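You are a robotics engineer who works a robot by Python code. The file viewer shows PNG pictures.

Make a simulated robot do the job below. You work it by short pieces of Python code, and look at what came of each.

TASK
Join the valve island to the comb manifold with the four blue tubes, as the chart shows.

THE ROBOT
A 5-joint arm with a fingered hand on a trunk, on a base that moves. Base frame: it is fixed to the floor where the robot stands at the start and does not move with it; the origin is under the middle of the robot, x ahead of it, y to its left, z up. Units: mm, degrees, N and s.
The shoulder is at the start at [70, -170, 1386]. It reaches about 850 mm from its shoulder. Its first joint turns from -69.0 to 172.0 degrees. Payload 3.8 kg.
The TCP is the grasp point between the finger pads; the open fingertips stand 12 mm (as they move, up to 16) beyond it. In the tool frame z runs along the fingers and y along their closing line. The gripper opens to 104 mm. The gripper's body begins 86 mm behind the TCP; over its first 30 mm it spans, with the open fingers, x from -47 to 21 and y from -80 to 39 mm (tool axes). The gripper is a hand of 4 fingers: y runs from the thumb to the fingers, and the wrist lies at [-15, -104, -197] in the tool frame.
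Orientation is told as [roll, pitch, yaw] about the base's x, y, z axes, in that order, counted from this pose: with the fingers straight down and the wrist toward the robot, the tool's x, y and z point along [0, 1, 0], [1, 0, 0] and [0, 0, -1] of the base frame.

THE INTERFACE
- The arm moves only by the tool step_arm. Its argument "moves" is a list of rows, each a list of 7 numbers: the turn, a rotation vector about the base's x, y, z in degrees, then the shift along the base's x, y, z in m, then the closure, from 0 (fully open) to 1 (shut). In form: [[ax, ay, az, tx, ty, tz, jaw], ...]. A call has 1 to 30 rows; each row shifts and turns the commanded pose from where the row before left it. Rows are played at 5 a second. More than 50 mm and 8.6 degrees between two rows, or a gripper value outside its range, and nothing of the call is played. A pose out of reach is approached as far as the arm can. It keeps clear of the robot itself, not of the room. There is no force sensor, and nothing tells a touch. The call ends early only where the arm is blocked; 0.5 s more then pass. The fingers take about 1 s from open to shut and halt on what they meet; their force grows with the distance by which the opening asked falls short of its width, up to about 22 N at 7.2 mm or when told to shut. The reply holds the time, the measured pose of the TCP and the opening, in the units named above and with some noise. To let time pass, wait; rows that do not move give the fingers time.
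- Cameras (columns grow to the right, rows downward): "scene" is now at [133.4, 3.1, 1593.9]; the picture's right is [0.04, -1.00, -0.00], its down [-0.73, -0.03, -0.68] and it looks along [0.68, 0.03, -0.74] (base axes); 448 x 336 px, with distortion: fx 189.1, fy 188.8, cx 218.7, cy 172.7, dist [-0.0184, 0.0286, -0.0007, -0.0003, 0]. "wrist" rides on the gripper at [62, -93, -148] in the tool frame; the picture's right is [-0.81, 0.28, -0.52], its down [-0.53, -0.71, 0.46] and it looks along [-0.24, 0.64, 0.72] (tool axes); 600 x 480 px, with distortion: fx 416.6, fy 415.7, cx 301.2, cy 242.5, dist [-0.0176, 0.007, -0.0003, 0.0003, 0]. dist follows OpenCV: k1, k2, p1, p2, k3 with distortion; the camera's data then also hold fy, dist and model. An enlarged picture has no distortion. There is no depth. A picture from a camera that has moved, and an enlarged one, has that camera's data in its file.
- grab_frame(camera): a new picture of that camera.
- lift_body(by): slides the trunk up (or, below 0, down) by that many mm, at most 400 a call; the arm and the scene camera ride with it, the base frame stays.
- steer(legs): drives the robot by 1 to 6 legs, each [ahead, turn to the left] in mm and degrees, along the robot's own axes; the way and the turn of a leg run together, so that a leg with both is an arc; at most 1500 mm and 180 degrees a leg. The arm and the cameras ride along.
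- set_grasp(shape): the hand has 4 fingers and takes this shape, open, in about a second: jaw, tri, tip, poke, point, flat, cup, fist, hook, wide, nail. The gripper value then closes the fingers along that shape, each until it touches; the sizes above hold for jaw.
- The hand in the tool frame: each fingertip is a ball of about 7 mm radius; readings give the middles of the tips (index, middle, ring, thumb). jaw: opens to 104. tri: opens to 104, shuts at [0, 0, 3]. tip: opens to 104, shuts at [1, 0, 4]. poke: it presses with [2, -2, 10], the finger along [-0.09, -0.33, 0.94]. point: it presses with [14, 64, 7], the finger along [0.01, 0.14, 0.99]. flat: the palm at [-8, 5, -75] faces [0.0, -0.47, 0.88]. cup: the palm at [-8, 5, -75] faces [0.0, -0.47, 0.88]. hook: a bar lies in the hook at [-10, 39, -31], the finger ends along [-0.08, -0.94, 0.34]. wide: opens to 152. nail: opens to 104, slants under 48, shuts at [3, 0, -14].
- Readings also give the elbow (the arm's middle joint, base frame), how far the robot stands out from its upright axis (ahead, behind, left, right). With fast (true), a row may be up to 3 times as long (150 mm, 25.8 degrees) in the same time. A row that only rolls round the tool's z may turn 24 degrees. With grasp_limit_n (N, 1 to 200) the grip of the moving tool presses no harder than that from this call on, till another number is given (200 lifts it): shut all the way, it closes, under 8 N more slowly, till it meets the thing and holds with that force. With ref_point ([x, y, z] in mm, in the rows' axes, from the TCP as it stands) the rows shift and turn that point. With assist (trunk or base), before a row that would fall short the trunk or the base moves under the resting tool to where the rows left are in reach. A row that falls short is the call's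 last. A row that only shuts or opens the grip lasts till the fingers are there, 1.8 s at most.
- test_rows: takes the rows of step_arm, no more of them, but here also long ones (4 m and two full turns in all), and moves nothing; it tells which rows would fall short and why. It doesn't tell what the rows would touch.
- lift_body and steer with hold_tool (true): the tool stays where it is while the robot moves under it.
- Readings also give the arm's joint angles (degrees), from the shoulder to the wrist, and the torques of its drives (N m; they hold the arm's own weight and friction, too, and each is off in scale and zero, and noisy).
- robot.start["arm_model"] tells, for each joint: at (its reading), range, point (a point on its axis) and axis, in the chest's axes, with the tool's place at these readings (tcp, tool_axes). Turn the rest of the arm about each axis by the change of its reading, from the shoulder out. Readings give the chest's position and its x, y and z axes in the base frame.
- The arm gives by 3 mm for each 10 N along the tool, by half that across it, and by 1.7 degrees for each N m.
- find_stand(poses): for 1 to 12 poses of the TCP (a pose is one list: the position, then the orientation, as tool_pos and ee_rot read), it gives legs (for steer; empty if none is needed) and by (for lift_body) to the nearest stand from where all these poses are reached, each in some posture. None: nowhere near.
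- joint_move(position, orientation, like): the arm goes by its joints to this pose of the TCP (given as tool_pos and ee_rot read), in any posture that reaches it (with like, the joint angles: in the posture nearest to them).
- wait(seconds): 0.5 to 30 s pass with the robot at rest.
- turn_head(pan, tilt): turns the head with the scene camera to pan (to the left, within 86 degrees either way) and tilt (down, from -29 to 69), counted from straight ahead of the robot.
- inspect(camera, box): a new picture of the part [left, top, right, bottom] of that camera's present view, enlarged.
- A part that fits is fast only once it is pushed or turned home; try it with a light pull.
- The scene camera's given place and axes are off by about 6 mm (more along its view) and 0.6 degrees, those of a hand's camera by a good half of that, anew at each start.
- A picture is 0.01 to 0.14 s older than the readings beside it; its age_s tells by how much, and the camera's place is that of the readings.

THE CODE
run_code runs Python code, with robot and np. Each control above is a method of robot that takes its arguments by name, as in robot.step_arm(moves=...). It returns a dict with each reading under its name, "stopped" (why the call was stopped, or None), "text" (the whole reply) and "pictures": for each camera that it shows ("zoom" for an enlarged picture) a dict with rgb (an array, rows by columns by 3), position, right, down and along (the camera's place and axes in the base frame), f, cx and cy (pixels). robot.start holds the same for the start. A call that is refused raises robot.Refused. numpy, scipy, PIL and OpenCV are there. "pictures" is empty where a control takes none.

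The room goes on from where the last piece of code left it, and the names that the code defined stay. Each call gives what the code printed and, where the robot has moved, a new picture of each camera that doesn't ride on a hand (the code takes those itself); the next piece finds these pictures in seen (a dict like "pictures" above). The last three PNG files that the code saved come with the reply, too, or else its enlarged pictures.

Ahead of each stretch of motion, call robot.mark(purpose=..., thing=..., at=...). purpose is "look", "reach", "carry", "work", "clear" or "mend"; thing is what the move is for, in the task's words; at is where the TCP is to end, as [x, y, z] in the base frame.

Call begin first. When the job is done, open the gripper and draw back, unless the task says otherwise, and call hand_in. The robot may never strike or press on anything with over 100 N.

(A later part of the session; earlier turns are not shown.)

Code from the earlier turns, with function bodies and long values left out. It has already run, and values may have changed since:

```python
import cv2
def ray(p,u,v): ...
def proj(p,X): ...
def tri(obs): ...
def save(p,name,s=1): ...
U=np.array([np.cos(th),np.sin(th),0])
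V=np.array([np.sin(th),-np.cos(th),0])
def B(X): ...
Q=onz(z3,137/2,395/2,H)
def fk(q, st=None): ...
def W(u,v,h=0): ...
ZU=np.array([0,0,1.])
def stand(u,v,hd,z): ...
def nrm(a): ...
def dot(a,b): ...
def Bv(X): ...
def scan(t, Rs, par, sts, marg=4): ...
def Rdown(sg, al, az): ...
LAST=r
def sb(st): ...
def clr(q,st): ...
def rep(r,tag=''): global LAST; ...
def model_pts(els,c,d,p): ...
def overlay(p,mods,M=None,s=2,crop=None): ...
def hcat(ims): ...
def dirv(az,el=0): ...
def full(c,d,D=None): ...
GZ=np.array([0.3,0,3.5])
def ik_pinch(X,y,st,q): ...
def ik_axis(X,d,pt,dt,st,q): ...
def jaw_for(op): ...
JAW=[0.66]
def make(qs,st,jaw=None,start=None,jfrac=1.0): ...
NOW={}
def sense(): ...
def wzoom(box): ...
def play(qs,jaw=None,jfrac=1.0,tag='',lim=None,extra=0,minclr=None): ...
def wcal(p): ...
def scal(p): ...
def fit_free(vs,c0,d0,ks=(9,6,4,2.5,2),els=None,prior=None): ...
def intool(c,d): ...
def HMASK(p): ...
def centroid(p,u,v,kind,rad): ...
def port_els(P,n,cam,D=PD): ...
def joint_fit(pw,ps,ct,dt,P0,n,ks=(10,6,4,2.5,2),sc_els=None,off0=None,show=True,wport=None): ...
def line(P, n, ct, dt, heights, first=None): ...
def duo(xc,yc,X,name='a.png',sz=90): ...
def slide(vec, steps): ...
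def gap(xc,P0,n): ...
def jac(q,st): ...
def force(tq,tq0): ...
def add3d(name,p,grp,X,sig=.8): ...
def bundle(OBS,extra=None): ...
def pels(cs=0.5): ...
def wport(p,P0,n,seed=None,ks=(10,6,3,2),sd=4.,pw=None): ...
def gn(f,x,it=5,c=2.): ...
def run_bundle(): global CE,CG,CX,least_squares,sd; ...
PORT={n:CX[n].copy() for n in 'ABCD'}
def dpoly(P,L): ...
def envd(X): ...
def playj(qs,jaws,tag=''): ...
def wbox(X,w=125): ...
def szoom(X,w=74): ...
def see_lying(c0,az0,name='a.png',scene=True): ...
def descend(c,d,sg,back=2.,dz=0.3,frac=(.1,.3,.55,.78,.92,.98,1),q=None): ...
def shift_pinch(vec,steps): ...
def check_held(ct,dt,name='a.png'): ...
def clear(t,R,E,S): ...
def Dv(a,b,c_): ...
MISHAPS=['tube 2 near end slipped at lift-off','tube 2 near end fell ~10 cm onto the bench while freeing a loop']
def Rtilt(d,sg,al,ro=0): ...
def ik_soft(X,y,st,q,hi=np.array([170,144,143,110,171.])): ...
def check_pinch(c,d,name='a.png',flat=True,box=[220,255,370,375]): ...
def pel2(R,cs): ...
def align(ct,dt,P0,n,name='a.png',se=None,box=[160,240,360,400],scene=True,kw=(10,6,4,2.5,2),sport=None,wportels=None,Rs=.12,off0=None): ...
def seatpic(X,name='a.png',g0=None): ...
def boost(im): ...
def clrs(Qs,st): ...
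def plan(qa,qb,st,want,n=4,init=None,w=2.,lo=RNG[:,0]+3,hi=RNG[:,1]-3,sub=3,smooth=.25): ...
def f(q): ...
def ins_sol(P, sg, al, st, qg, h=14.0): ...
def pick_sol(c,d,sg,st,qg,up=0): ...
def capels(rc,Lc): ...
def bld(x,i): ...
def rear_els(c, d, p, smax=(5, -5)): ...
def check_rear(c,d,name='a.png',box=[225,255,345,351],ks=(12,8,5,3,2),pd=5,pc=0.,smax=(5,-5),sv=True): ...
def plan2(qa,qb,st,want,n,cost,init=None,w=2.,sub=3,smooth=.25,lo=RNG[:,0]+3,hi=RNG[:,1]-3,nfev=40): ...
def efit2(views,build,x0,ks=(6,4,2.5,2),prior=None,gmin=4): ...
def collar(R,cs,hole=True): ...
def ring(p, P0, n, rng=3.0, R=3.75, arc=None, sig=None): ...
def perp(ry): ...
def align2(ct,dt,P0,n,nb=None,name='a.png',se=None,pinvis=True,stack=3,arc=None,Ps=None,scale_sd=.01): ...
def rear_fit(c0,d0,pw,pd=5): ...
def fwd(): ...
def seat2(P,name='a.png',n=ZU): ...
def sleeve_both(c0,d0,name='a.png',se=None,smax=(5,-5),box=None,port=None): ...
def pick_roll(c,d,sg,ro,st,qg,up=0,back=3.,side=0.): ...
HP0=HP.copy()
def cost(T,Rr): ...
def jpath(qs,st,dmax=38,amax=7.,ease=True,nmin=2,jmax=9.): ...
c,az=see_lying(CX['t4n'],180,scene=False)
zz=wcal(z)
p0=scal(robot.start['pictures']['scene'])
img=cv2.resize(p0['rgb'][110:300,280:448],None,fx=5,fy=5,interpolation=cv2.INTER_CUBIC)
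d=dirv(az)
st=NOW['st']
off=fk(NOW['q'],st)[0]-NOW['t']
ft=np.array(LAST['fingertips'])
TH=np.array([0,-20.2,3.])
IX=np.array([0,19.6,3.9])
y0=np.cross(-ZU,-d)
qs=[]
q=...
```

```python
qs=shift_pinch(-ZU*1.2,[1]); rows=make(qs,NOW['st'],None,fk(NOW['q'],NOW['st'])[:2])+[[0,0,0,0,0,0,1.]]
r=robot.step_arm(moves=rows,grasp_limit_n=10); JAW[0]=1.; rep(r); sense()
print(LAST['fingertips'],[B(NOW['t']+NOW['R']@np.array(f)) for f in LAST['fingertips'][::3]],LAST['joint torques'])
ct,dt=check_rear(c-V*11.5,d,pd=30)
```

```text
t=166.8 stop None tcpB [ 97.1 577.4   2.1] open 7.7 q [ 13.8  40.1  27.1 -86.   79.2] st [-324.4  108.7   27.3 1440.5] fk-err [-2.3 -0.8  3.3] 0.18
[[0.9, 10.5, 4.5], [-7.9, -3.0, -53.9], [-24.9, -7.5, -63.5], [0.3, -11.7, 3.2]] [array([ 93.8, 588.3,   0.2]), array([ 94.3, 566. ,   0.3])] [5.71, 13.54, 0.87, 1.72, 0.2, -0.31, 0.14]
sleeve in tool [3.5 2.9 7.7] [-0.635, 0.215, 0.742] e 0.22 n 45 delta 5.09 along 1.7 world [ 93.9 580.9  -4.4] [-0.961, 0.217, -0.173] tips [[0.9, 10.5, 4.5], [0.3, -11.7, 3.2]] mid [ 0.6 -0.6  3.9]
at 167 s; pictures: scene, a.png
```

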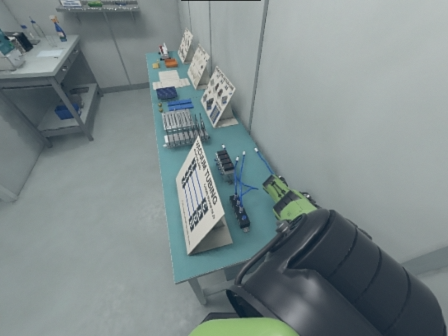

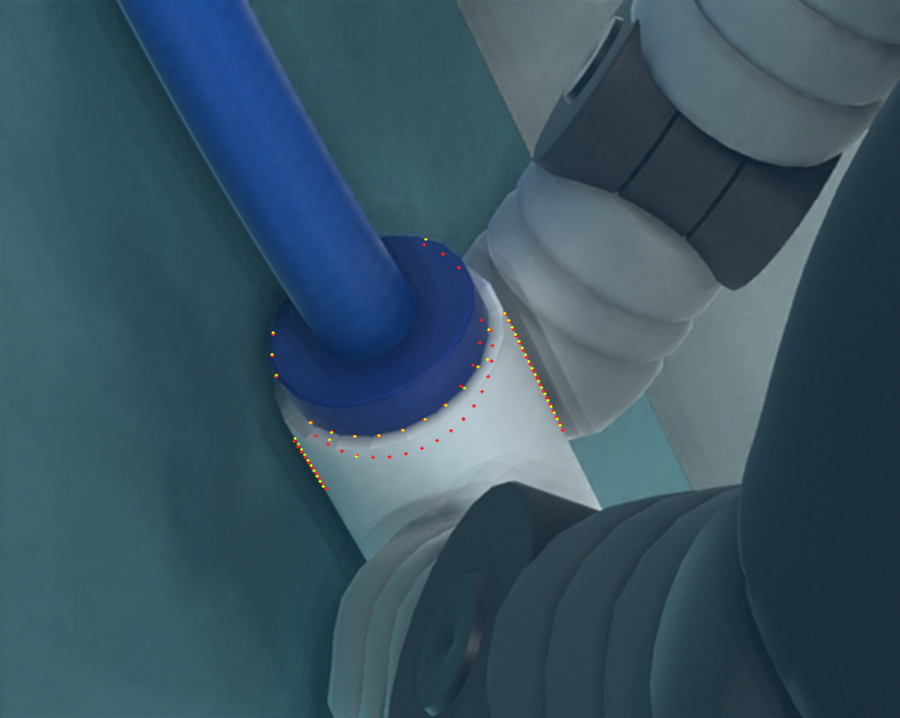

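```python
def rear_fit(c0,d0,pw,pd=5,smax=(5,-5),pc=0.):
    els=rear_els(c0,d0,pw,smax); best=None
    for s in (0,-1.3,1.3,-2.6,2.6,-4,4):
        for ks in ((12,8,5,3,2),(5,3,2)):
            c1,d1,M,e=fit_free([pw],c0+d0*s,d0,ks,els=els,prior=lambda a,b:np.r_[(b-d0)*pd,(a-c0)*pc])
            a,n=model_pts(els,c1,d1,pw); r=np.abs(dot(M[0][0]-a,n)); sc=np.mean(np.where(M[0][1],np.minimum(r,1.2),1.2))
            if best is None or sc<best[0]: best=(sc,c1,d1,M,e)
    return best[1:]+(els,)
def check_rear(c,d,name='a.png',box=[225,255,345,351],pd=5,smax=(5,-5)):
    pf=wcal(wzoom(box)); pf['ks']=1.8
    c1,d1,M,e,els=rear_fit(c,d,pf,pd,smax); a,b=intool(c1,d1); sg=np.sign(b[0])
    ft=np.array(LAST['fingertips'])[[0,3]]; m=ft.mean(0)
    print('sleeve in tool',a,b.round(3).tolist(),'e %.2f n %d'%(e,M[0][1].sum()),'delta %.2f'%((a-GZ)@np.array([-b[2]*sg,0,b[0]*sg])),'along %.1f'%((a-GZ)@b),'world',B(c1),Bv(Q+d1).round(3).tolist(),'tips',ft.tolist(),'mid',m)
    save(overlay(pf,[(els,c1,d1)],M[0],1.5),name); return a,b
ct,dt=check_rear(W(91.2,577.2,-3),d,pd=10)
```

```text
sleeve in tool [0.9 0.7 7.8] [-0.786, -0.035, 0.617] e 0.15 n 58 delta 3.74 along 2.1 world [ 91.8 578.6  -3. ] [-0.999, -0.045, 0.003] tips [[0.9, 10.5, 4.5], [0.3, -11.7, 3.2]] mid [ 0.6 -0.6  3.9]
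at 167 s; pictures: a.png
```

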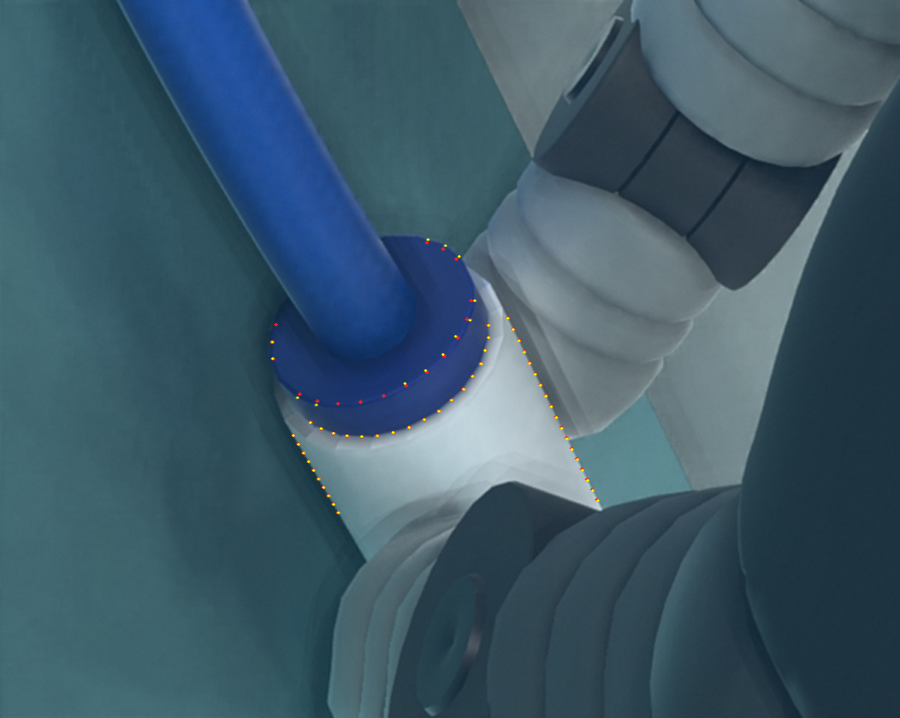

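```python
robot.mark(purpose='carry',thing='blue tube (fourth) to comb port D',at=[float(x) for x in PORT['D']+ZU*20])
r=play(shift_pinch(ZU*28-V*14,[.06,.22,.52,.85,1]))
print(LAST['fingertips'][::3])
ct1,dt1=check_rear(NOW['t']+NOW['R']@ct,NOW['R']@dt)
st=NOW['st']; ct,dt=ct1,dt1
qi,e=ik_axis(PORT['D']+ZU*16,-ZU,ct+28*dt,dt,st,np.array([-39.6,54.2,81.1,24.6,110.7])); print(qi,e,clr(qi,st).round())
qi2,e=ik_axis(PORT['D']+ZU*38+V*14-U*8,-ZU,ct+28*dt,dt,st,qi); print(qi2,e,clr(qi2,st).round())
def cost(T,Rr):
    c=T+Rr@ct; d=Rr@dt
    pts=np.stack([c+d*28,c-d*40,c-d*80],1); e=envd(pts); Tb=Bv(T); ex=Bv(Q-d)
    return np.r_[np.diff(T,axis=0).ravel()*.12,np.diff(T,2,axis=0).ravel()*.12,np.maximum(35-e[1:-1,:,6],0).ravel()*.7,np.maximum(28-e[1:-1,0,0],0)*3,np.maximum(Tb[:,0]-150,0)*.25,np.minimum(ex[:,1]+.2,0)*25]
K=plan2(NOW['q'],qi2,st,[45,24,45,40,40,40,20],6,cost,nfev=60)
qs=jpath(np.vstack([K,qi]),st,dmax=26,amax=6.5)
for q in qs: t,R,_=fk(q,st); c_=t+R@ct; d_=R@dt; print(q.round(),B(t).round(),'tube exit',Bv(Q-R@dt).round(2).tolist(),clr(q,st).round(),envd(np.array([c_+d_*28,c_-d_*40,c_-d_*80]))[:,6].round())
```

```text
rows 5 clear [ 14.3   8.2 130.3 161.2 117.  508.   34.3]
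 t=168.5 stop None tcpB [ 95.8 562.6  30.8] open 9.4 q [ 13.1  40.4  33.1 -95.4  76.1] st [-321.8  111.6   27.3 1442.3] fk-err [ 2.3 -1.   0.5] 0.09
   off target (B) [ 1.2  0.4 -1.5]
[[0.9, 10.5, 4.5], [0.3, -11.7, 3.2]]
sleeve in tool [2.2 0.6 7.6] [-0.767, 0.007, 0.642] e 0.18 n 58 delta 4.38 along 1.1 world [ 93.  564.6  23.7] [-0.998, -0.008, 0.062] tips [[0.9, 10.5, 4.5], [0.3, -11.7, 3.2]] mid [ 0.6 -0.6  3.9]
[-40.4  54.8  82.4  22.2 110.2] 5.987631768178427e-06 [ 94.  28. 119. 202.  45. 564.   5.]
[-43.6  61.1  80.4  30.7 111.4] 5.9876317237708746e-06 [116.  16. 138. 210.  69. 568.  19.]
[ 11.  40.  37. -97.  78.] [ 99. 562.  33.] tube exit [1.0, 0.0, -0.04] [ 41.  23. 140. 158. 115. 507.  31.] [261. 205. 174.]
[  8.  40.  44. -99.  82.] [105. 559.  37.] tube exit [1.0, -0.01, 0.01] [ 46.  28. 146. 154. 112. 509.  26.] [254. 197. 166.]
[   3.   41.   53. -101.   87.] [111. 554.  40.] tube exit [0.99, -0.04, 0.09] [ 51.  35. 149. 152. 108. 510.  22.] [246. 187. 154.]
[  -2.   41.   62. -102.   93.] [117. 547.  42.] tube exit [0.98, -0.09, 0.18] [ 55.  44. 148. 155. 103. 514.  20.] [238. 176. 142.]
[  -6.   41.   69. -100.   98.] [123. 538.  42.] tube exit [0.95, -0.14, 0.28] [ 56.  54. 138. 161. 100. 520.  19.] [228. 164. 129.]
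[-10.  42.  76. -98. 102.] [130. 528.  42.] tube exit [0.91, -0.19, 0.37] [ 57.  65. 128. 171. 101. 527.  21.] [217. 152. 116.]
[-14.  42.  82. -95. 107.] [134. 517.  43.] tube exit [0.86, -0.23, 0.46] [ 57.  76. 119. 186. 105. 539.  27.] [208. 143. 106.]
[-19.  43.  88. -91. 111.] [138. 505.  43.] tube exit [0.8, -0.26, 0.54] [ 57.  87. 113. 204. 109. 553.  26.] [198. 135.  99.]
[-22.  44.  92. -87. 115.] [143. 492.  44.] tube exit [0.74, -0.28, 0.62] [ 58.  83. 109. 220. 103. 566.  32.] [184. 126.  91.]
[-26.  45.  96. -82. 118.] [147. 479.  46.] tube exit [0.67, -0.29, 0.68] [ 58.  72. 108. 237.  95. 580.  44.] [169. 119.  85.]
[-30.  47.  98. -75. 121.] [149. 468.  45.] tube exit [0.61, -0.29, 0.74] [ 57.  61. 114. 254.  89. 595.  59.] [157. 115.  82.]
[-34.  49. 100. -68. 124.] [151. 456.  46.] tube exit [0.55, -0.29, 0.78] [ 57.  50. 123. 252.  84. 609.  73.] [145. 112.  79.]
[-37.  50. 101. -61. 125.] [154. 443.  47.] tube exit [0.5, -0.29, 0.82] [ 57.  42. 128. 243.  79. 603.  86.] [130.  98.  74.]
[-39.  52. 102. -54. 126.] [156. 428.  48.] tube exit [0.46, -0.27, 0.85] [ 57.  35. 125. 234.  73. 596.  88.] [114.  83.  66.]
[-41.  53. 101. -46. 126.] [158. 415.  49.] tube exit [0.41, -0.26, 0.87] [ 56.  30. 126. 227.  69. 589.  83.] [100.  70.  56.]
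[-42.  55.  99. -37. 126.] [159. 405.  48.] tube exit [0.38, -0.24, 0.89] [ 55.  26. 131. 221.  67. 584.  81.] [91. 61. 48.]
[-43.  55.  97. -28. 126.] [160. 395.  49.] tube exit [0.34, -0.21, 0.92] [ 54.  23. 138. 215.  61. 579.  74.] [80. 53. 40.]
[-43.  56.  95. -20. 125.] [162. 383.  51.] tube exit [0.3, -0.16, 0.94] [ 56.  23. 143. 209.  49. 574.  60.] [67. 42. 31.]
[-43.  55.  92. -11. 124.] [163. 376.  53.] tube exit [0.26, -0.12, 0.96] [ 57.  24. 149. 205.  43. 570.  52.] [59. 38. 29.]
[-43.  55.  88.  -2. 123.] [163. 373.  55.] tube exit [0.22, -0.08, 0.97] [ 60.  25. 146. 203.  41. 568.  47.] [54. 37. 31.]
[-42.  55.  85.   7. 121.] [159. 366.  62.] tube exit [0.18, -0.04, 0.98] [ 67.  25. 140. 204.  39. 569.  39.] [48. 35. 34.]
[-43.  56.  84.  14. 118.] [157. 359.  74.] tube exit [0.13, -0.02, 0.99] [ 79.  23. 137. 204.  39. 568.  31.] [43. 35. 40.]
[-43.  58.  82.  21. 116.] [155. 354.  88.] tube exit [0.09, -0.01, 1.0] [ 92.  21. 136. 204.  47. 568.  24.] [41. 39. 49.]
[-43.  60.  81.  27. 114.] [154. 351. 102.] tube exit [0.04, 0.0, 1.0] [106.  18. 137. 207.  59. 568.  20.] [41. 47. 61.]
[-43.  60.  81.  29. 111.] [153. 347. 107.] tube exit [-0.01, -0.0, 1.0] [112.  18. 134. 208.  64. 568.  16.] [39. 50. 67.]
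[-41.  56.  82.  24. 110.] [157. 339.  95.] tube exit [-0.0, 0.0, 1.0] [100.  25. 123. 204.  51. 565.   8.] [33. 40. 56.]
[-40.  55.  82.  22. 110.] [159. 335.  89.] tube exit [0.0, 0.0, 1.0] [ 94.  28. 119. 202.  45. 564.   5.] [31. 36. 52.]
at 168 s; pictures: scene, a.png
```

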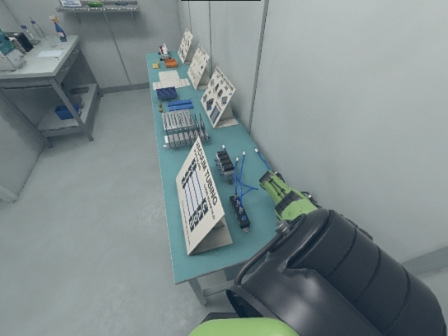

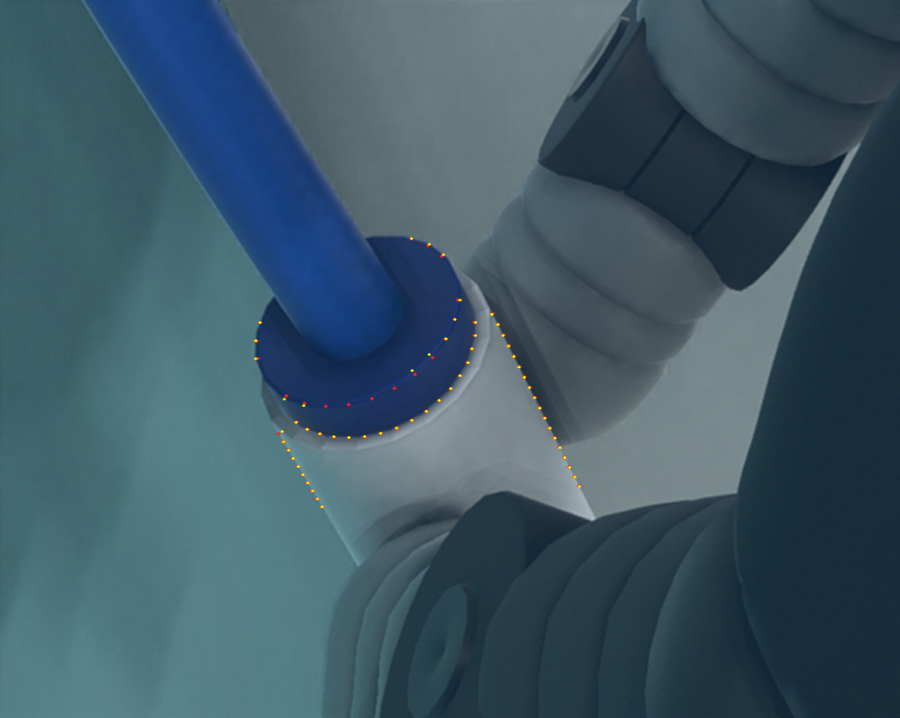

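```python
qi2,e=ik_axis(PORT['D']+ZU*26+V*14-U*7,-ZU,ct+28*dt,dt,st,qi)
def cost(T,Rr):
    c=T+Rr@ct; d=Rr@dt
    pts=np.stack([c+d*28,c-d*40,c-d*80],1); e=envd(pts); Tb=Bv(T); ex=Bv(Q-d)
    return np.r_[np.diff(T,axis=0).ravel()*.12,np.diff(T,2,axis=0).ravel()*.12,np.maximum(35-e[1:-1,:,6],0).ravel()*.7,np.maximum(24-e[1:-1,0,0],0)*3,np.maximum(30-e[1:-1,0,4],0)*2,np.maximum(Tb[:,0]-150,0)*.25,np.minimum(ex[:,1]+.2,0)*25]
K=plan2(NOW['q'],qi2,st,[40,22,45,40,40,40,20],6,cost,nfev=60)
qs=jpath(np.vstack([K,qi]),st,dmax=28,amax=7,jmax=10)
tips=np.array([(lambda t,R,_:t+R@(ct+28*dt))(*fk(q,st)) for q in qs]); em=envd(tips).min(0); print(em)
if em[0]>12 and em[4]>12:
    r=play(qs,minclr=np.array([30,17,30,30,20,30,2]))
    print(LAST['fingertips'][::3])
    ct1,dt1=check_rear(NOW['t']+NOW['R']@ct,NOW['R']@dt)
    save(hcat([NOW['w']['rgb'],cv2.resize(szoom(PORT['D']+ZU*20)['rgb'],None,fx=1.5,fy=1.5,interpolation=cv2.INTER_CUBIC)]),'b.png')
```

```text
[ 22.2  64.3  99.9 241.9  15.2 604.9  30.9]
rows 24 clear [ 39.7  20.5 114.8 151.5  42.2 507.3   5.3]
 t=173.8 stop None tcpB [160.5 335.8  87.3] open 0.2 q [-40.2  55.2  81.8  22.7 110.7] st [-321.7  110.1   27.3 1438.3] fk-err [ 1.8 -0.1 -0.3] 0.14
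   off target (B) [ 2.   0.7 -2. ]
[[0.7, 6.0, 5.0], [-0.5, -6.5, 2.6]]
sleeve in tool [ 7.1 -0.1 -1. ] [-0.571, 0.386, 0.724] e 0.48 n 20 delta 2.41 along -7.2 world [161.1 332.2  93.4] [0.393, -0.159, -0.906] tips [[0.7, 6.0, 5.0], [-0.5, -6.5, 2.6]] mid [ 0.1 -0.2  3.8]
at 175 s; pictures: scene, a.png, b.png
```

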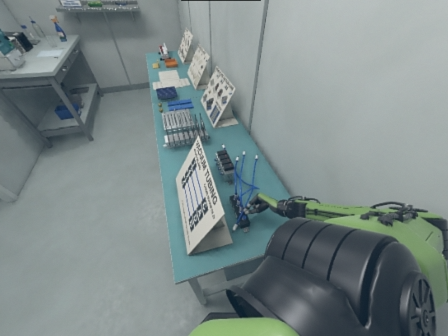

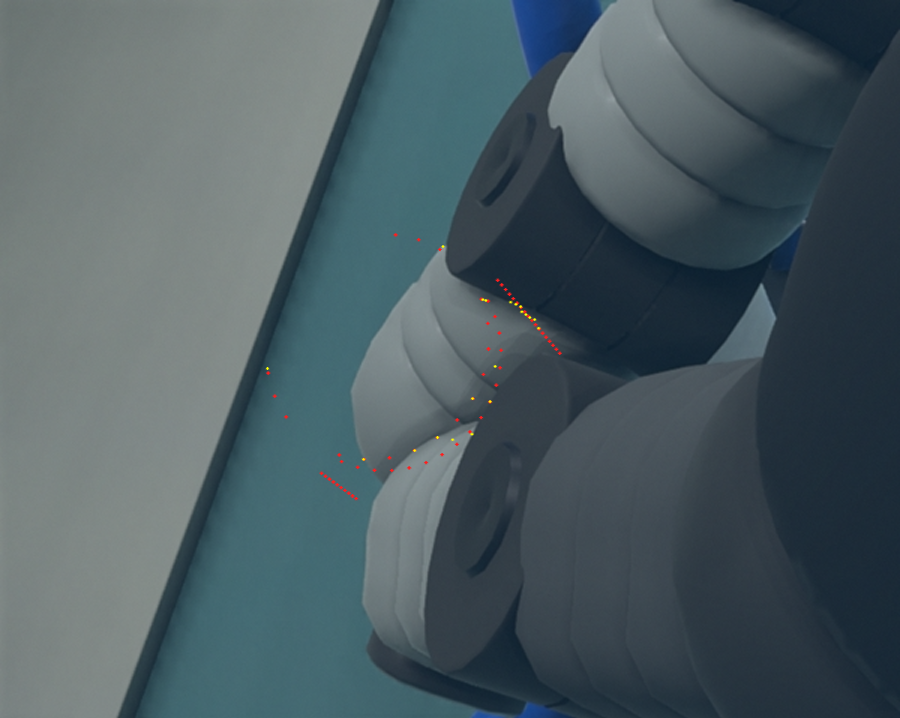

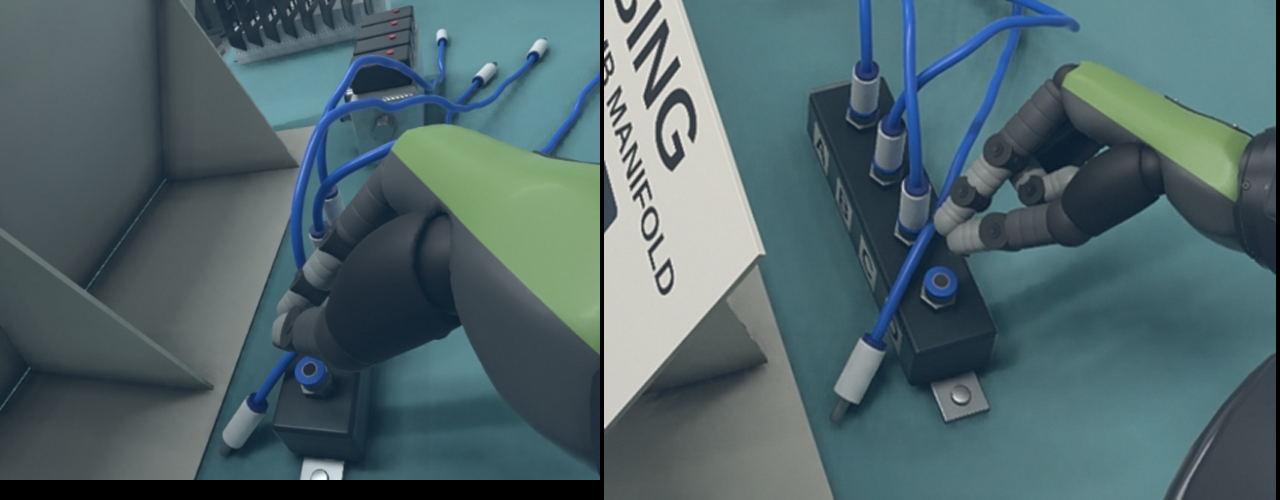

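```python
MISHAPS.append('t4 near end slipped out of the pinch at the end of its carry and fell ~8 cm across the comb')
z1=szoom(W(330,430,20),74); z2=szoom(W(125,275,10),74)
save(hcat([cv2.resize(z1['rgb'],None,fx=1.8,fy=1.8,interpolation=cv2.INTER_CUBIC),cv2.resize(z2['rgb'],None,fx=1.8,fy=1.8,interpolation=cv2.INTER_CUBIC)[:,100:700]]),'a.png')
z3=wzoom([180,340,355,480]); save(z3,'b.png',1.5)
w=wcal(NOW['w']); ps=scal(z2)
print(B(NOW['w']['position']))
save(szoom(W(400,450,30),150),'c.png',2.5)
```

```text
[ 63.4 402.4 230.5]
at 175 s; pictures: a.png, b.png, c.png
```

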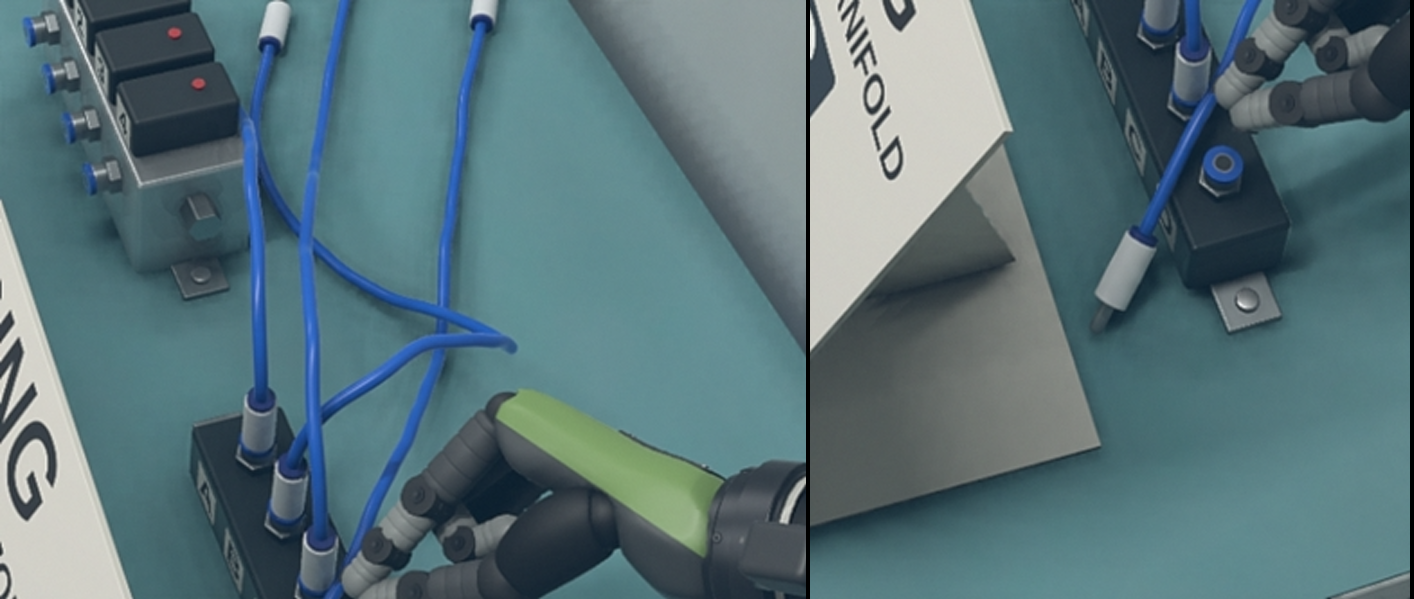

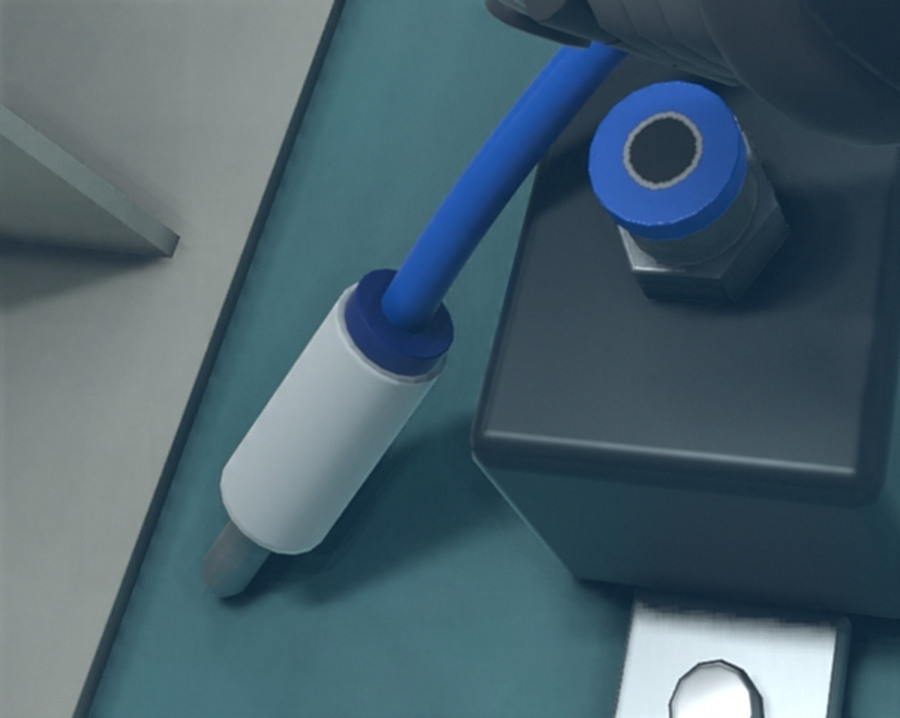

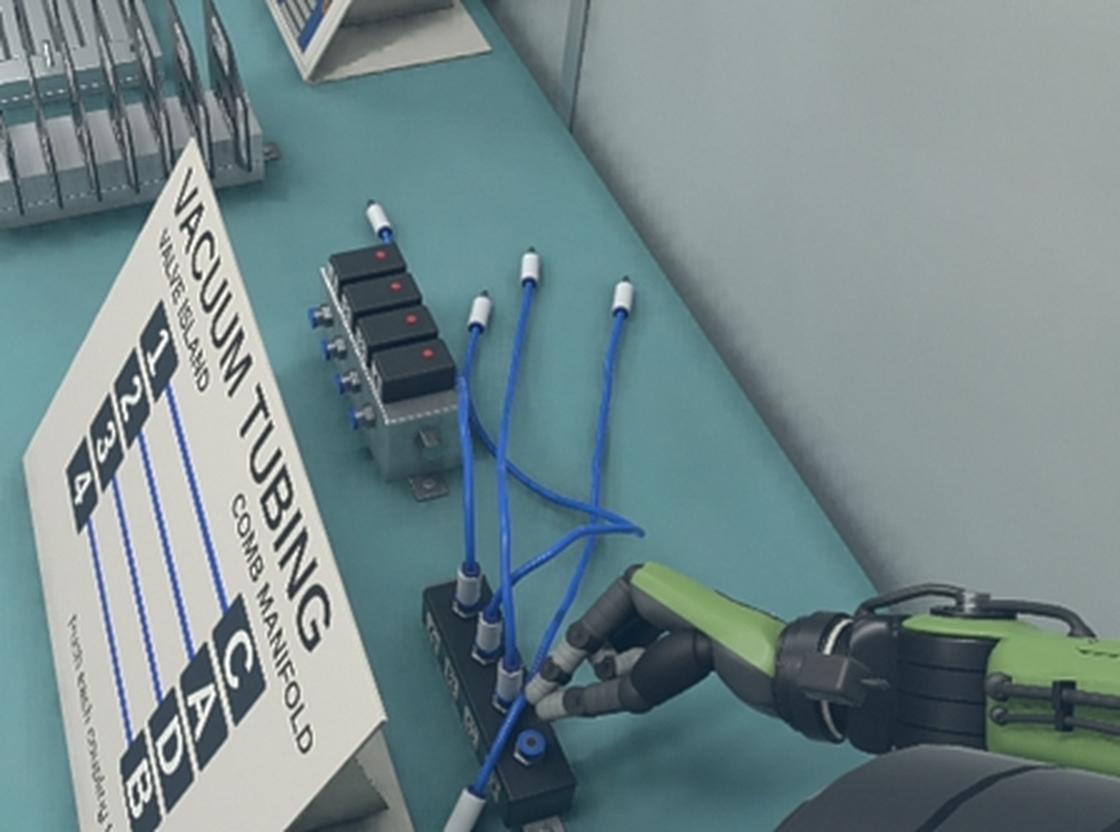

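```python
pw=wcal(z3); pw['ks']=1.5; ps=scal(z2)
Xa,ra=tri([(pw,400/1.5,325/1.5),(ps,(1143-810+100)/1.8,237/1.8)]); Xb,rb=tri([(pw,222/1.5,578/1.5),(ps,(1100-810+100)/1.8,326/1.8)])
print(B(Xa),ra,B(Xb),rb,np.linalg.norm(Xa-Xb))
d0=nrm(Xb-Xa); c0=Xa+d0*15.5
FELS=[('side',7,-12.5,12.5,16),('rim',7,13.7,-70,70,9),('rim',6,-14,-60,60,9)]
As=perp(nrm(c0-ps['position'])); aa,bb=perp(d0)
def bld(x,i): return FELS,x[:3]+(x[5:7]@As if i else 0),nrm(d0+aa*x[3]/50+bb*x[4]/50)
x,M,e=efit2([pw,ps],bld,np.r_[c0,0,0,0,0],ks=(10,6,4,2.5,2),prior=lambda x:x[5:7]*.5)
_,c4,d4=bld(x,0); print(B(c4),Bv(Q+d4).round(3).tolist(),x[5:],e,'tip',B(c4+28*d4))
save(hcat([overlay(pw,[full(c4,d4)],M[0],1.3),overlay(ps,[full(*bld(x,1)[1:])],M[1],4,620)]),'a.png')
```

```text
[150.1 292.5  17.8] [0.8, 0.8] [128.6 267.5  -4.3] [0.6, 0.6] 39.7493909963513
[143.5 282.5   9. ] [-0.493, -0.628, -0.602] [-0.   1.2] [0.07, 0.11] tip [129.7 264.9  -7.9]
at 175 s; pictures: a.png
```

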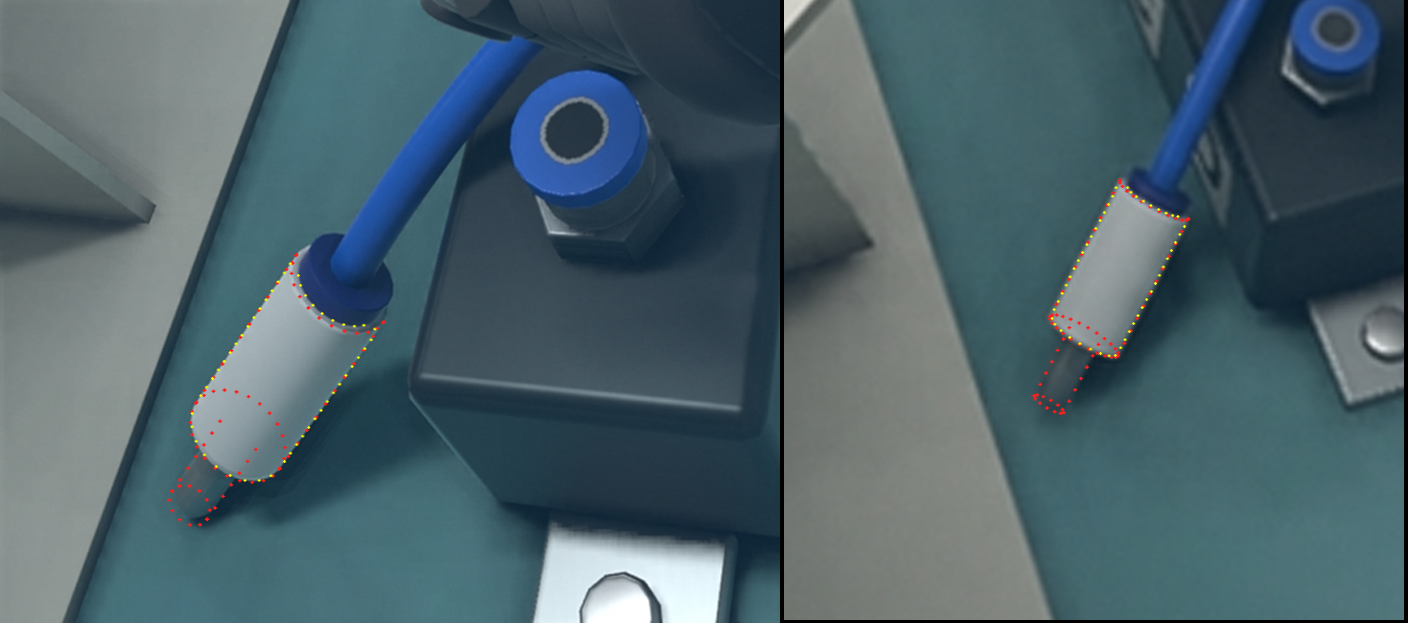

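```python
u0,v0,hd0,z0=sb(NOW['st'])
G=np.array([(u0,v0,hd,z) for hd in (15,18,21,24,hd0,30,34,38,44) for z in (1160,1220,1280,1340,1390,z0,1480)],float); STS=np.array([stand(*g) for g in G])
par=np.arange(-5,61,2.5); res=[]
for sg in (1,-1):
    for ro in range(-90,91,10):
        Rs=np.array([Rtilt(d4,sg,a,ro) for a in par]); X=c4-2.5*d4
        s=scan(X-Rs[len(par)//2]@GZ,Rs,par,STS)
        if len(s):
            s=s[s[:,7]>4]
            for r_ in s: res.append(np.r_[sg,ro,G[int(r_[0])][2:],r_[1:9]])
res=np.array(res); print(len(res))
for r_ in res[np.abs(res[:,2]-hd0)<.1]: print(r_.round().astype(int))
print('others'); 
for sg in (1,-1):
    m=res[res[:,0]==sg]
    for hd in sorted(set(m[:,2].round(1))): mm=m[np.abs(m[:,2]-hd)<.1]; print(sg,hd,len(mm),'z',mm[:,3].min(),mm[:,3].max(),'ro',mm[:,1].min(),mm[:,1].max(),'al',mm[:,4].min().round(),mm[:,4].max().round(),'clr',mm[:,10].max().round())
```

```text
217
[   1  -60   27 1340   20  -36   45   78   54   10    6    0]
[   1  -50   27 1340   29  -40   52   86   41   22    8    4]
[   1  -50   27 1390   14  -34   38   78   43    4   14    4]
[   1  -50   27 1438    3  -26   28   62   52  -10   11    0]
[   1  -40   27 1340   35  -43   58   93   30   33    7    4]
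[   1  -40   27 1390   20  -38   43   88   27   13   14    4]
[   1  -40   27 1438   11  -31   32   76   33   -2   18    4]
[   1  -40   27 1480    4  -24   25   61   42  -12   19    0]
[   1  -30   27 1340   39  -46   63   98   19   44   10    4]
[   1  -30   27 1390   23  -40   46   96   11   20   16    4]
[   1  -30   27 1438   14  -34   34   86   15    4   21    4]
[   1  -30   27 1480    9  -28   27   74   22   -5   23    4]
[   1  -20   27 1340   39  -47   68  105    5   52   11    1]
[   1  -20   27 1390   22  -40   47  104   -6   23   21    4]
[   1  -20   27 1438   16  -34   35   94   -2    8   22    4]
[   1  -20   27 1480   12  -29   28   84    4   -1   23    2]
[   1  -10   27 1340   26  -45   63  117  -23   44   14    1]
[   1  -10   27 1390   17  -37   43  110  -25   19   19    2]
[   1  -10   27 1438   15  -32   34  100  -20    8   19    2]
[   1  -10   27 1480   13  -28   28   90  -13    1   19    2]
[   1    0   27 1280   10  -39   60  134  -60   33   11    2]
[   1    0   27 1280   19  -49   82  131  -49   62   14    2]
[   1    0   27 1340   12  -35   46  123  -51   20   12    2]
[   1    0   27 1390   13  -32   37  114  -44   12   12    2]
[   1    0   27 1438   14  -29   31  103  -36    6   12    2]
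[   1    0   27 1480   14  -25   26   94  -29    1   12    2]
[   1   10   27 1480   15  -21   25   95  -44    1    8    2]
others
1 15.0 24 z 1220.0 1480.0 ro -50.0 20.0 al -4.0 37.0 clr 25.0
1 18.0 27 z 1220.0 1480.0 ro -60.0 20.0 al -4.0 23.0 clr 24.0
1 21.0 26 z 1220.0 1480.0 ro -60.0 20.0 al -3.0 23.0 clr 25.0
1 24.0 27 z 1280.0 1480.0 ro -60.0 10.0 al -5.0 30.0 clr 24.0
1 27.3 27 z 1280.0 1480.0 ro -60.0 10.0 al 3.0 39.0 clr 23.0
1 30.0 26 z 1340.0 1480.0 ro -60.0 10.0 al -0.0 49.0 clr 22.0
1 34.0 24 z 1340.0 1480.0 ro -60.0 10.0 al 6.0 41.0 clr 21.0
1 38.0 21 z 1340.0 1480.0 ro -60.0 10.0 al 12.0 47.0 clr 20.0
1 44.0 15 z 1438.3 1480.0 ro -60.0 10.0 al 21.0 47.0 clr 18.0
at 175 s; pictures: none, as the robot has not moved
```

```python
G=np.array([(u0,v0,hd,z) for hd in (12,17,22,hd0,32,38) for z in (1160,1200,1240,1280,1320,1360,1400,z0,1480)],float); STS=np.array([stand(*g) for g in G])
par=np.arange(-180,181,4.)
for al in (15,22,30,39):
    Rs=np.array([Rdown(1,al,a) for a in par]); s=scan(PORT['D']+ZU*20,Rs,par,STS,marg=2); s=s[s[:,7]>-3]
    print('al',al); 
    for r_ in s: print('   ',G[int(r_[0])][2:].round(),'az %.0f'%r_[1],r_[2:7].round().astype(int),'clr %.0f(%d)'%(r_[7],r_[8]))
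```

```text
] clr 18(4)
    [  17. 1400.] az -8 [-32  34  94  20 -52] clr 18(4)
    [  17. 1438.] az -13 [-28  27  86  22 -56] clr 18(4)
    [  17. 1480.] az -17 [-23  22  75  27 -60] clr 18(4)
    [  22. 1160.] az 71 [-44  97  78  91 -34] clr 17(1)
    [  22. 1200.] az 62 [-44  90  81  82 -34] clr 5(1)
    [  22. 1320.] az 27 [-43  64  89  49 -38] clr -1(1)
    [  22. 1360.] az 15 [-40  53  90  39 -42] clr 17(4)
    [  22. 1400.] az 4 [-36  42  87  33 -47] clr 17(4)
    [  22. 1438.] az -3 [-32  34  81  31 -52] clr 18(4)
    [  22. 1480.] az -9 [-26  27  72  34 -56] clr 18(4)
    [  27. 1160.] az 84 [-53 101  69 104 -43] clr 18(4)
    [  27. 1200.] az 73 [-50  92  73  94 -40] clr 19(4)
    [  27. 1240.] az 61 [-49  84  76  84 -39] clr 18(4)
    [  27. 1280.] az 50 [-48  76  78  73 -39] clr 13(1)
    [  27. 1320.] az 38 [-46  67  80  63 -40] clr 12(1)
    [  27. 1360.] az 26 [-43  57  81  54 -42] clr 16(4)
    [  27. 1400.] az 15 [-39  47  79  46 -45] clr 17(4)
    [  27. 1438.] az 7 [-35  39  75  43 -49] clr 17(4)
    [  27. 1480.] az -0 [-29  32  66  43 -53] clr 18(4)
    [  32. 1200.] az 81 [-57  94  66 103 -47] clr 18(4)
    [  32. 1240.] az 69 [-53  85  69  92 -44] clr 19(4)
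    [  32. 1280.] az 57 [-51  76  71  82 -42] clr 18(4)
    [  32. 1320.] az 46 [-48  68  73  73 -42] clr 17(4)
    [  32. 1360.] az 34 [-45  59  74  64 -43] clr 16(4)
    [  32. 1400.] az 24 [-41  50  72  57 -45] clr 16(4)
    [  32. 1438.] az 15 [-37  42  68  53 -48] clr 17(4)
    [  32. 1480.] az 7 [-31  34  60  52 -51] clr 17(4)
    [  38. 1240.] az 77 [-59  85  62 101 -50] clr 19(4)
    [  38. 1280.] az 64 [-55  76  64  92 -46] clr 18(4)
    [  38. 1320.] az 53 [-51  67  65  83 -45] clr 17(4)
    [  38. 1360.] az 42 [-48  59  65  75 -45] clr 16(4)
    [  38. 1400.] az 32 [-44  51  63  69 -46] clr 16(4)
    [  38. 1438.] az 23 [-39  43  59  65 -48] clr 16(4)
    [  38. 1480.] az 14 [-32  36  51  63 -50] clr 17(4)
al 22
    [  12. 1320.] az -12 [-33  44 116  -5 -39] clr 19(4)
    [  12. 1360.] az -19 [-30  32 110  -6 -48] clr 19(4)
    [  12. 1400.] az -22 [-27  25 103  -2 -53] clr 19(4)
    [  12. 1438.] az -24 [-24  21  94   4 -57] clr 19(4)
    [  12. 1480.] az -26 [-21  17  83  10 -60] clr 19(4)
    [  17. 1160.] az 64 [-41 101  86  79 -25] clr 1(1)
    [  17. 1360.] az -2 [-37  48 104  13 -38] clr 19(4)
    [  17. 1400.] az -11 [-33  36  99   9 -45] clr 19(4)
    [  17. 1438.] az -16 [-29  29  92  11 -50] clr 19(4)
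    [  17. 1480.] az -19 [-24  23  82  16 -54] clr 19(4)
    [  22. 1160.] az 78 [-49 105  77  94 -35] clr 19(4)
    [  22. 1200.] az 67 [-48  98  80  83 -33] clr 19(4)
    [  22. 1240.] az 56 [-48  90  84  72 -31] clr 4(1)
    [  22. 1360.] az 15 [-42  58  94  33 -35] clr 8(1)
    [  22. 1400.] az 3 [-38  45  93  24 -40] clr 18(4)
    [  22. 1438.] az -5 [-34  36  88  22 -45] clr 19(4)
    [  22. 1480.] az -11 [-28  29  79  24 -50] clr 19(4)
    [  27. 1200.] az 81 [-57 102  71  96 -42] clr 19(4)
    [  27. 1240.] az 67 [-53  92  76  84 -38] clr 19(4)
    [  27. 1280.] az 54 [-51  82  79  72 -36] clr 18(1)
    [  27. 1320.] az 41 [-49  73  82  61 -35] clr 10(1)
    [  27. 1360.] az 28 [-46  62  84  49 -36] clr 14(1)
    [  27. 1400.] az 16 [-42  52  84  40 -39] clr 17(4)
    [  27. 1438.] az 6 [-38  42  81  34 -42] clr 18(4)
    [  27. 1480.] az -2 [-32  34  74  33 -47] clr 19(4)
    [  32. 1240.] az 76 [-59  93  69  93 -44] clr 19(4)
    [  32. 1280.] az 62 [-55  83  72  81 -40] clr 19(4)
    [  32. 1320.] az 49 [-52  74  75  71 -38] clr 18(4)
    [  32. 1360.] az 36 [-49  64  77  60 -38] clr 17(4)
    [  32. 1400.] az 25 [-45  54  77  51 -39] clr 17(4)
    [  32. 1438.] az 14 [-40  45  74  45 -42] clr 17(4)
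    [  32. 1480.] az 6 [-35  37  68  43 -45] clr 18(4)
    [  38. 1280.] az 70 [-60  82  65  90 -45] clr 19(4)
    [  38. 1320.] az 57 [-56  73  67  81 -42] clr 19(4)
    [  38. 1360.] az 45 [-52  64  68  71 -41] clr 17(4)
    [  38. 1400.] az 33 [-47  55  68  63 -41] clr 17(4)
    [  38. 1438.] az 24 [-43  47  65  58 -42] clr 17(4)
    [  38. 1480.] az 14 [-37  39  59  54 -44] clr 17(4)
al 30
    [  12. 1320.] az -23 [-31  40 122 -23 -34] clr 20(4)
    [  12. 1360.] az -26 [-28  31 115 -20 -41] clr 20(4)
    [  12. 1400.] az -28 [-26  25 107 -14 -46] clr 20(4)
    [  12. 1438.] az -29 [-24  21  99  -8 -50] clr 19(4)
    [  12. 1480.] az -30 [-21  17  89  -1 -53] clr 19(4)
    [  17. 1160.] az 70 [-45 110  84  82 -25] clr 20(4)
    [  17. 1200.] az 59 [-46 103  88  70 -23] clr 6(1)
    [  17. 1360.] az -7 [-38  50 110   0 -30] clr 20(4)
    [  17. 1400.] az -16 [-33  37 105  -4 -37] clr 20(4)
    [  17. 1438.] az -20 [-29  30  98  -1 -43] clr 20(4)
    [  17. 1480.] az -23 [-25  24  88   4 -47] clr 20(4)
    [  22. 1200.] az 76 [-54 108  78  86 -34] clr 20(4)
    [  22. 1240.] az 62 [-52  98  83  73 -29] clr 20(4)
    [  22. 1280.] az 47 [-50  88  88  59 -26] clr 1(1)
    [  22. 1360.] az 15 [-45  63  98  27 -27] clr -2(1)
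    [  22. 1400.] az -1 [-40  49  98  14 -32] clr 20(4)
    [  22. 1438.] az -10 [-35  38  94  10 -37] clr 20(4)
    [  22. 1480.] az -15 [-30  30  86  12 -42] clr 20(4)
    [  27. 1240.] az 76 [-60 102  74  86 -39] clr 20(4)
    [  27. 1280.] az 60 [-55  91  79  72 -33] clr 19(4)
    [  27. 1320.] az 45 [-52  80  84  59 -30] clr 14(1)
    [  27. 1360.] az 29 [-49  69  87  45 -29] clr 9(1)
    [  27. 1400.] az 15 [-45  57  89  32 -31] clr 18(4)
    [  27. 1438.] az 3 [-40  46  87  25 -34] clr 19(4)
    [  27. 1480.] az -5 [-34  36  81  22 -39] clr 20(4)
    [  32. 1280.] az 69 [-61  92  72  81 -39] clr 20(4)
    [  32. 1320.] az 53 [-56  81  77  69 -34] clr 19(4)
    [  32. 1360.] az 39 [-52  70  80  56 -32] clr 18(4)
    [  32. 1400.] az 25 [-48  60  81  45 -32] clr 18(4)
    [  32. 1438.] az 13 [-44  50  80  37 -34] clr 18(4)
    [  32. 1480.] az 3 [-38  40  75  32 -37] clr 19(4)
    [  38. 1320.] az 62 [-61  80  69  78 -39] clr 20(4)
    [  38. 1360.] az 48 [-56  70  72  68 -36] clr 19(4)
    [  38. 1400.] az 35 [-52  61  72  58 -35] clr 18(4)
    [  38. 1438.] az 24 [-47  52  71  50 -35] clr 18(4)
    [  38. 1480.] az 13 [-41  43  67  45 -37] clr 18(4)
al 39
    [  12. 1160.] az 57 [-41 113  94  66 -10] clr 9(1)
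    [  12. 1240.] az -42 [-19  39 140 -64 -21] clr 19(4)
    [  12. 1280.] az -38 [-23  37 133 -52 -24] clr 19(4)
    [  12. 1320.] az -36 [-25  33 127 -43 -29] clr 19(4)
    [  12. 1360.] az -36 [-25  29 119 -36 -34] clr 20(4)
    [  12. 1400.] az -35 [-24  24 111 -28 -38] clr 20(4)
    [  12. 1438.] az -36 [-22  21 103 -22 -42] clr 20(4)
    [  12. 1480.] az -36 [-20  18  93 -14 -45] clr 20(4)
    [  17. 1200.] az 68 [-51 113  86  74 -22] clr 21(4)
    [  17. 1240.] az 52 [-49 104  92  59 -17] clr 9(1)
    [  17. 1360.] az -21 [-35  47 117 -20 -20] clr 21(4)
    [  17. 1400.] az -26 [-31  36 111 -20 -28] clr 20(4)
    [  17. 1438.] az -29 [-28  30 103 -16 -34] clr 20(4)
    [  17. 1480.] az -30 [-25  25  93 -10 -38] clr 20(4)
    [  22. 1240.] az 72 [-58 110  80  77 -29] clr 21(4)
    [  22. 1280.] az 53 [-54  98  88  60 -22] clr 20(4)
    [  22. 1400.] az -9 [-40  51 105   0 -21] clr 21(4)
    [  22. 1438.] az -18 [-35  39 100  -4 -27] clr 21(4)
    [  22. 1480.] az -22 [-30  32  92  -2 -32] clr 21(4)
    [  27. 1280.] az 69 [-62 102  78  74 -32] clr 21(4)
    [  27. 1320.] az 49 [-57  89  84  58 -24] clr 19(4)
    [  27. 1360.] az 31 [-52  76  90  41 -21] clr 10(1)
    [  27. 1400.] az 12 [-48  62  94  24 -20] clr 13(1)
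    [  27. 1438.] az -3 [-42  49  94  13 -23] clr 20(4)
    [  27. 1480.] az -12 [-36  39  88   9 -28] clr 21(4)
    [  32. 1320.] az 60 [-62  90  77  68 -31] clr 20(4)
    [  32. 1360.] az 42 [-57  78  82  53 -25] clr 19(4)
    [  32. 1400.] az 25 [-52  66  86  39 -23] clr 19(4)
    [  32. 1438.] az 10 [-46  54  86  27 -24] clr 20(4)
    [  32. 1480.] az -2 [-40  44  83  20 -27] clr 20(4)
    [  38. 1360.] az 52 [-61  78  74  65 -31] clr 20(4)
    [  38. 1400.] az 36 [-56  67  77  52 -27] clr 19(4)
    [  38. 1438.] az 22 [-51  57  77  42 -26] clr 19(4)
    [  38. 1480.] az 10 [-45  47  75  34 -27] clr 20(4)
at 175 s; pictures: none, as the robot has not moved
```

```python
def ik_grasp(c,d,sg,ro,st,q,back=3.,deep=0.,up=0.):
    # pinch round a sleeve (c,d); ro: roll about its axis; up: stand-off across the axis
    Rr=Rtilt(d,sg,0,ro); y=Rr[:,1]; zz=Rr[:,2]
    q,e=ik_pinch(c-back*d+zz*(deep-up),y,st,q); R=fk(q,st)[1]; return q,e,np.degrees(np.arcsin(R[:,2]@d))
st=NOW['st']; HP=np.vstack([HP0,[[5,35,-33,9],[2,26,-8,8],[6,31,-78,10],[0,-20,3,8],[0,19,4,8],[0,-22,-14,9]]])
for ro in (-15,-20,-25,-30,-35):
    qg,e,al=ik_grasp(c4,d4,1,ro,st,np.array([-34,35,90,6,6.]),deep=.5); t,R,_=fk(qg,st); print(ro,qg.round(),'%.1f %.0f'%(e,al),clr(qg,st).round(),B(t+R@[0,-20,3]),B(t+R@[0,19,4]),Bv(Q+R[:,2]).round(2).tolist())
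qg,e,al=ik_grasp(c4,d4,1,-20,st,qg,deep=.5); qh,e,_=ik_grasp(c4,d4,1,-20,st,qg,up=36); print(qh,clr(qh,st).round(),B(fk(qh,st)[0]))
def cost(T,Rr): return np.r_[np.diff(T,axis=0).ravel()*.15,np.diff(T,2,axis=0).ravel()*.15]
K=plan2(NOW['q'],qh,st,[30,25,30,40,24,40,20],3,cost); qs=jpath(K,st,dmax=40,amax=8.2,jmax=10)
for q in qs: t,R,_=fk(q,st); print(q.round(),B(t).round(),clr(q,st).round())
```

```text
-15 [-34.  34.  97. -11.   8.] 0.0 15 [  9.  94.  22. 234.   0. 593.  44.] [131.9 299.    6.8] [158.2 271.1  14. ] [0.41, 0.12, -0.9]
-20 [-34.  35.  94.  -2.   7.] 0.0 15 [  7.  91.  23. 237.  -0. 597.  45.] [133.  299.5   5.5] [157.3 270.6  15.3] [0.46, 0.06, -0.88]
-25 [-34.  35.  90.   6.   6.] 0.0 15 [  6.  91.  25. 240.  -1. 600.  45.] [134.1 299.8   4.2] [156.3 270.2  16.5] [0.52, -0.0, -0.86]
-30 [-34.  34.  86.  15.   4.] 0.0 14 [  5.  94.  25. 244.  -1. 602.  47.] [135.3 300.1   3. ] [155.2 269.9  17.7] [0.57, -0.06, -0.82]
-35 [-33.  33.  82.  24.   1.] 0.0 13 [  4.  99.  26. 245.  -1. 603.  49.] [136.6 300.2   1.8] [154.  269.7  18.9] [0.63, -0.11, -0.77]
[-40.   40.1 102.5  -5.3  15.3] [ 35.  63.  40. 257.  21. 615.  63.] [121.5 276.1  41.1]
[-41.  55.  83.  23. 107.] [152. 335.  83.] [ 83.  28. 105. 208.  30. 571.  10.]
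[-43.  55.  84.  23. 100.] [134. 334.  76.] [ 75.  26. 101. 225.  24. 588.  23.]
[-45.  54.  86.  23.  91.] [117. 329.  71.] [ 68.  25.  98. 242.  23. 605.  33.]
[-45.  54.  88.  23.  83.] [110. 320.  69.] [ 65.  25.  91. 247.  28. 611.  41.]
[-45.  53.  90.  20.  73.] [106. 314.  64.] [ 58.  27.  85. 251.  30. 614.  44.]
[-45.  51.  92.  17.  64.] [103. 309.  58.] [ 51.  29.  81. 255.  27. 618.  45.]
[-45.  50.  95.  13.  55.] [103. 302.  53.] [ 45.  32.  74. 257.  27. 620.  46.]
[-44.  48.  97.   9.  45.] [107. 294.  50.] [ 42.  37.  65. 257.  28. 620.  48.]
[-43.  45.  99.   4.  35.] [110. 288.  46.] [ 38.  44.  58. 257.  30. 619.  51.]
[-42.  43. 101.  -0.  25.] [115. 282.  43.] [ 36.  53.  49. 257.  25. 618.  56.]
[-41.  41. 102.  -4.  18.] [120. 278.  42.] [ 35.  60.  43. 257.  22. 616.  61.]
[-40.  40. 102.  -5.  15.] [121. 276.  41.] [ 35.  63.  40. 257.  21. 615.  63.]
at 175 s; pictures: none, as the robot has not moved
```

```python
robot.mark(purpose='mend',thing='blue tube (fourth), coupling that slipped',at=[float(x) for x in c4])
qg,e,al=ik_grasp(c4,d4,1,-15,st,qg,deep=.5,back=2); qh,e,_=ik_grasp(c4,d4,1,-15,st,qg,up=32,back=4)
K=plan2(NOW['q'],qh,st,[30,25,30,40,26,40,22],3,cost); qs=jpath(K,st,dmax=40,amax=8.2,jmax=10)
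r=play(qs,jaw_for(21),.7,minclr=np.array([20,20,25,30,15,30,5]))
def see_free(c0,d0,name='a.png',scene=True,els=None):
    els=els or FELS
    pw=wcal(wzoom(wbox(c0))); pw['ks']=2
    c1,d1,M,e=fit_free([pw],c0,d0,(12,8,5,3,2),els=els,prior=lambda a,b:(b-d0)*10); print('wrist',B(c1),Bv(Q+d1).round(3).tolist(),round(e,2),M[0][1].sum()); ims=[overlay(pw,[full(c1,d1)],M[0],1.2)]
    if scene: ims.append(cv2.resize(szoom(c0,50)['rgb'],None,fx=1.7,fy=1.7,interpolation=cv2.INTER_CUBIC))
    save(hcat(ims),name); return c1,d1
c,d=see_free(c4,d4); save(NOW['w'],'b.png',1.5)
```

```text
rows 12 clear [ 34.2  24.5  34.4 209.2  18.5 571.4   9.9]
 t=177.5 stop None tcpB [126.  274.6  40.4] open 21.1 q [-38.2  38.4 105.  -14.   14. ] st [-321.8  109.9   27.3 1438.1] fk-err [-0.   1.1 -0.5] 0.09
   off target (B) [-0.2 -2.   0.4]
wrist [143.8 281.8   9.1] [-0.484, -0.63, -0.607] 0.06 28
at 178 s; pictures: scene, a.png, b.png
```

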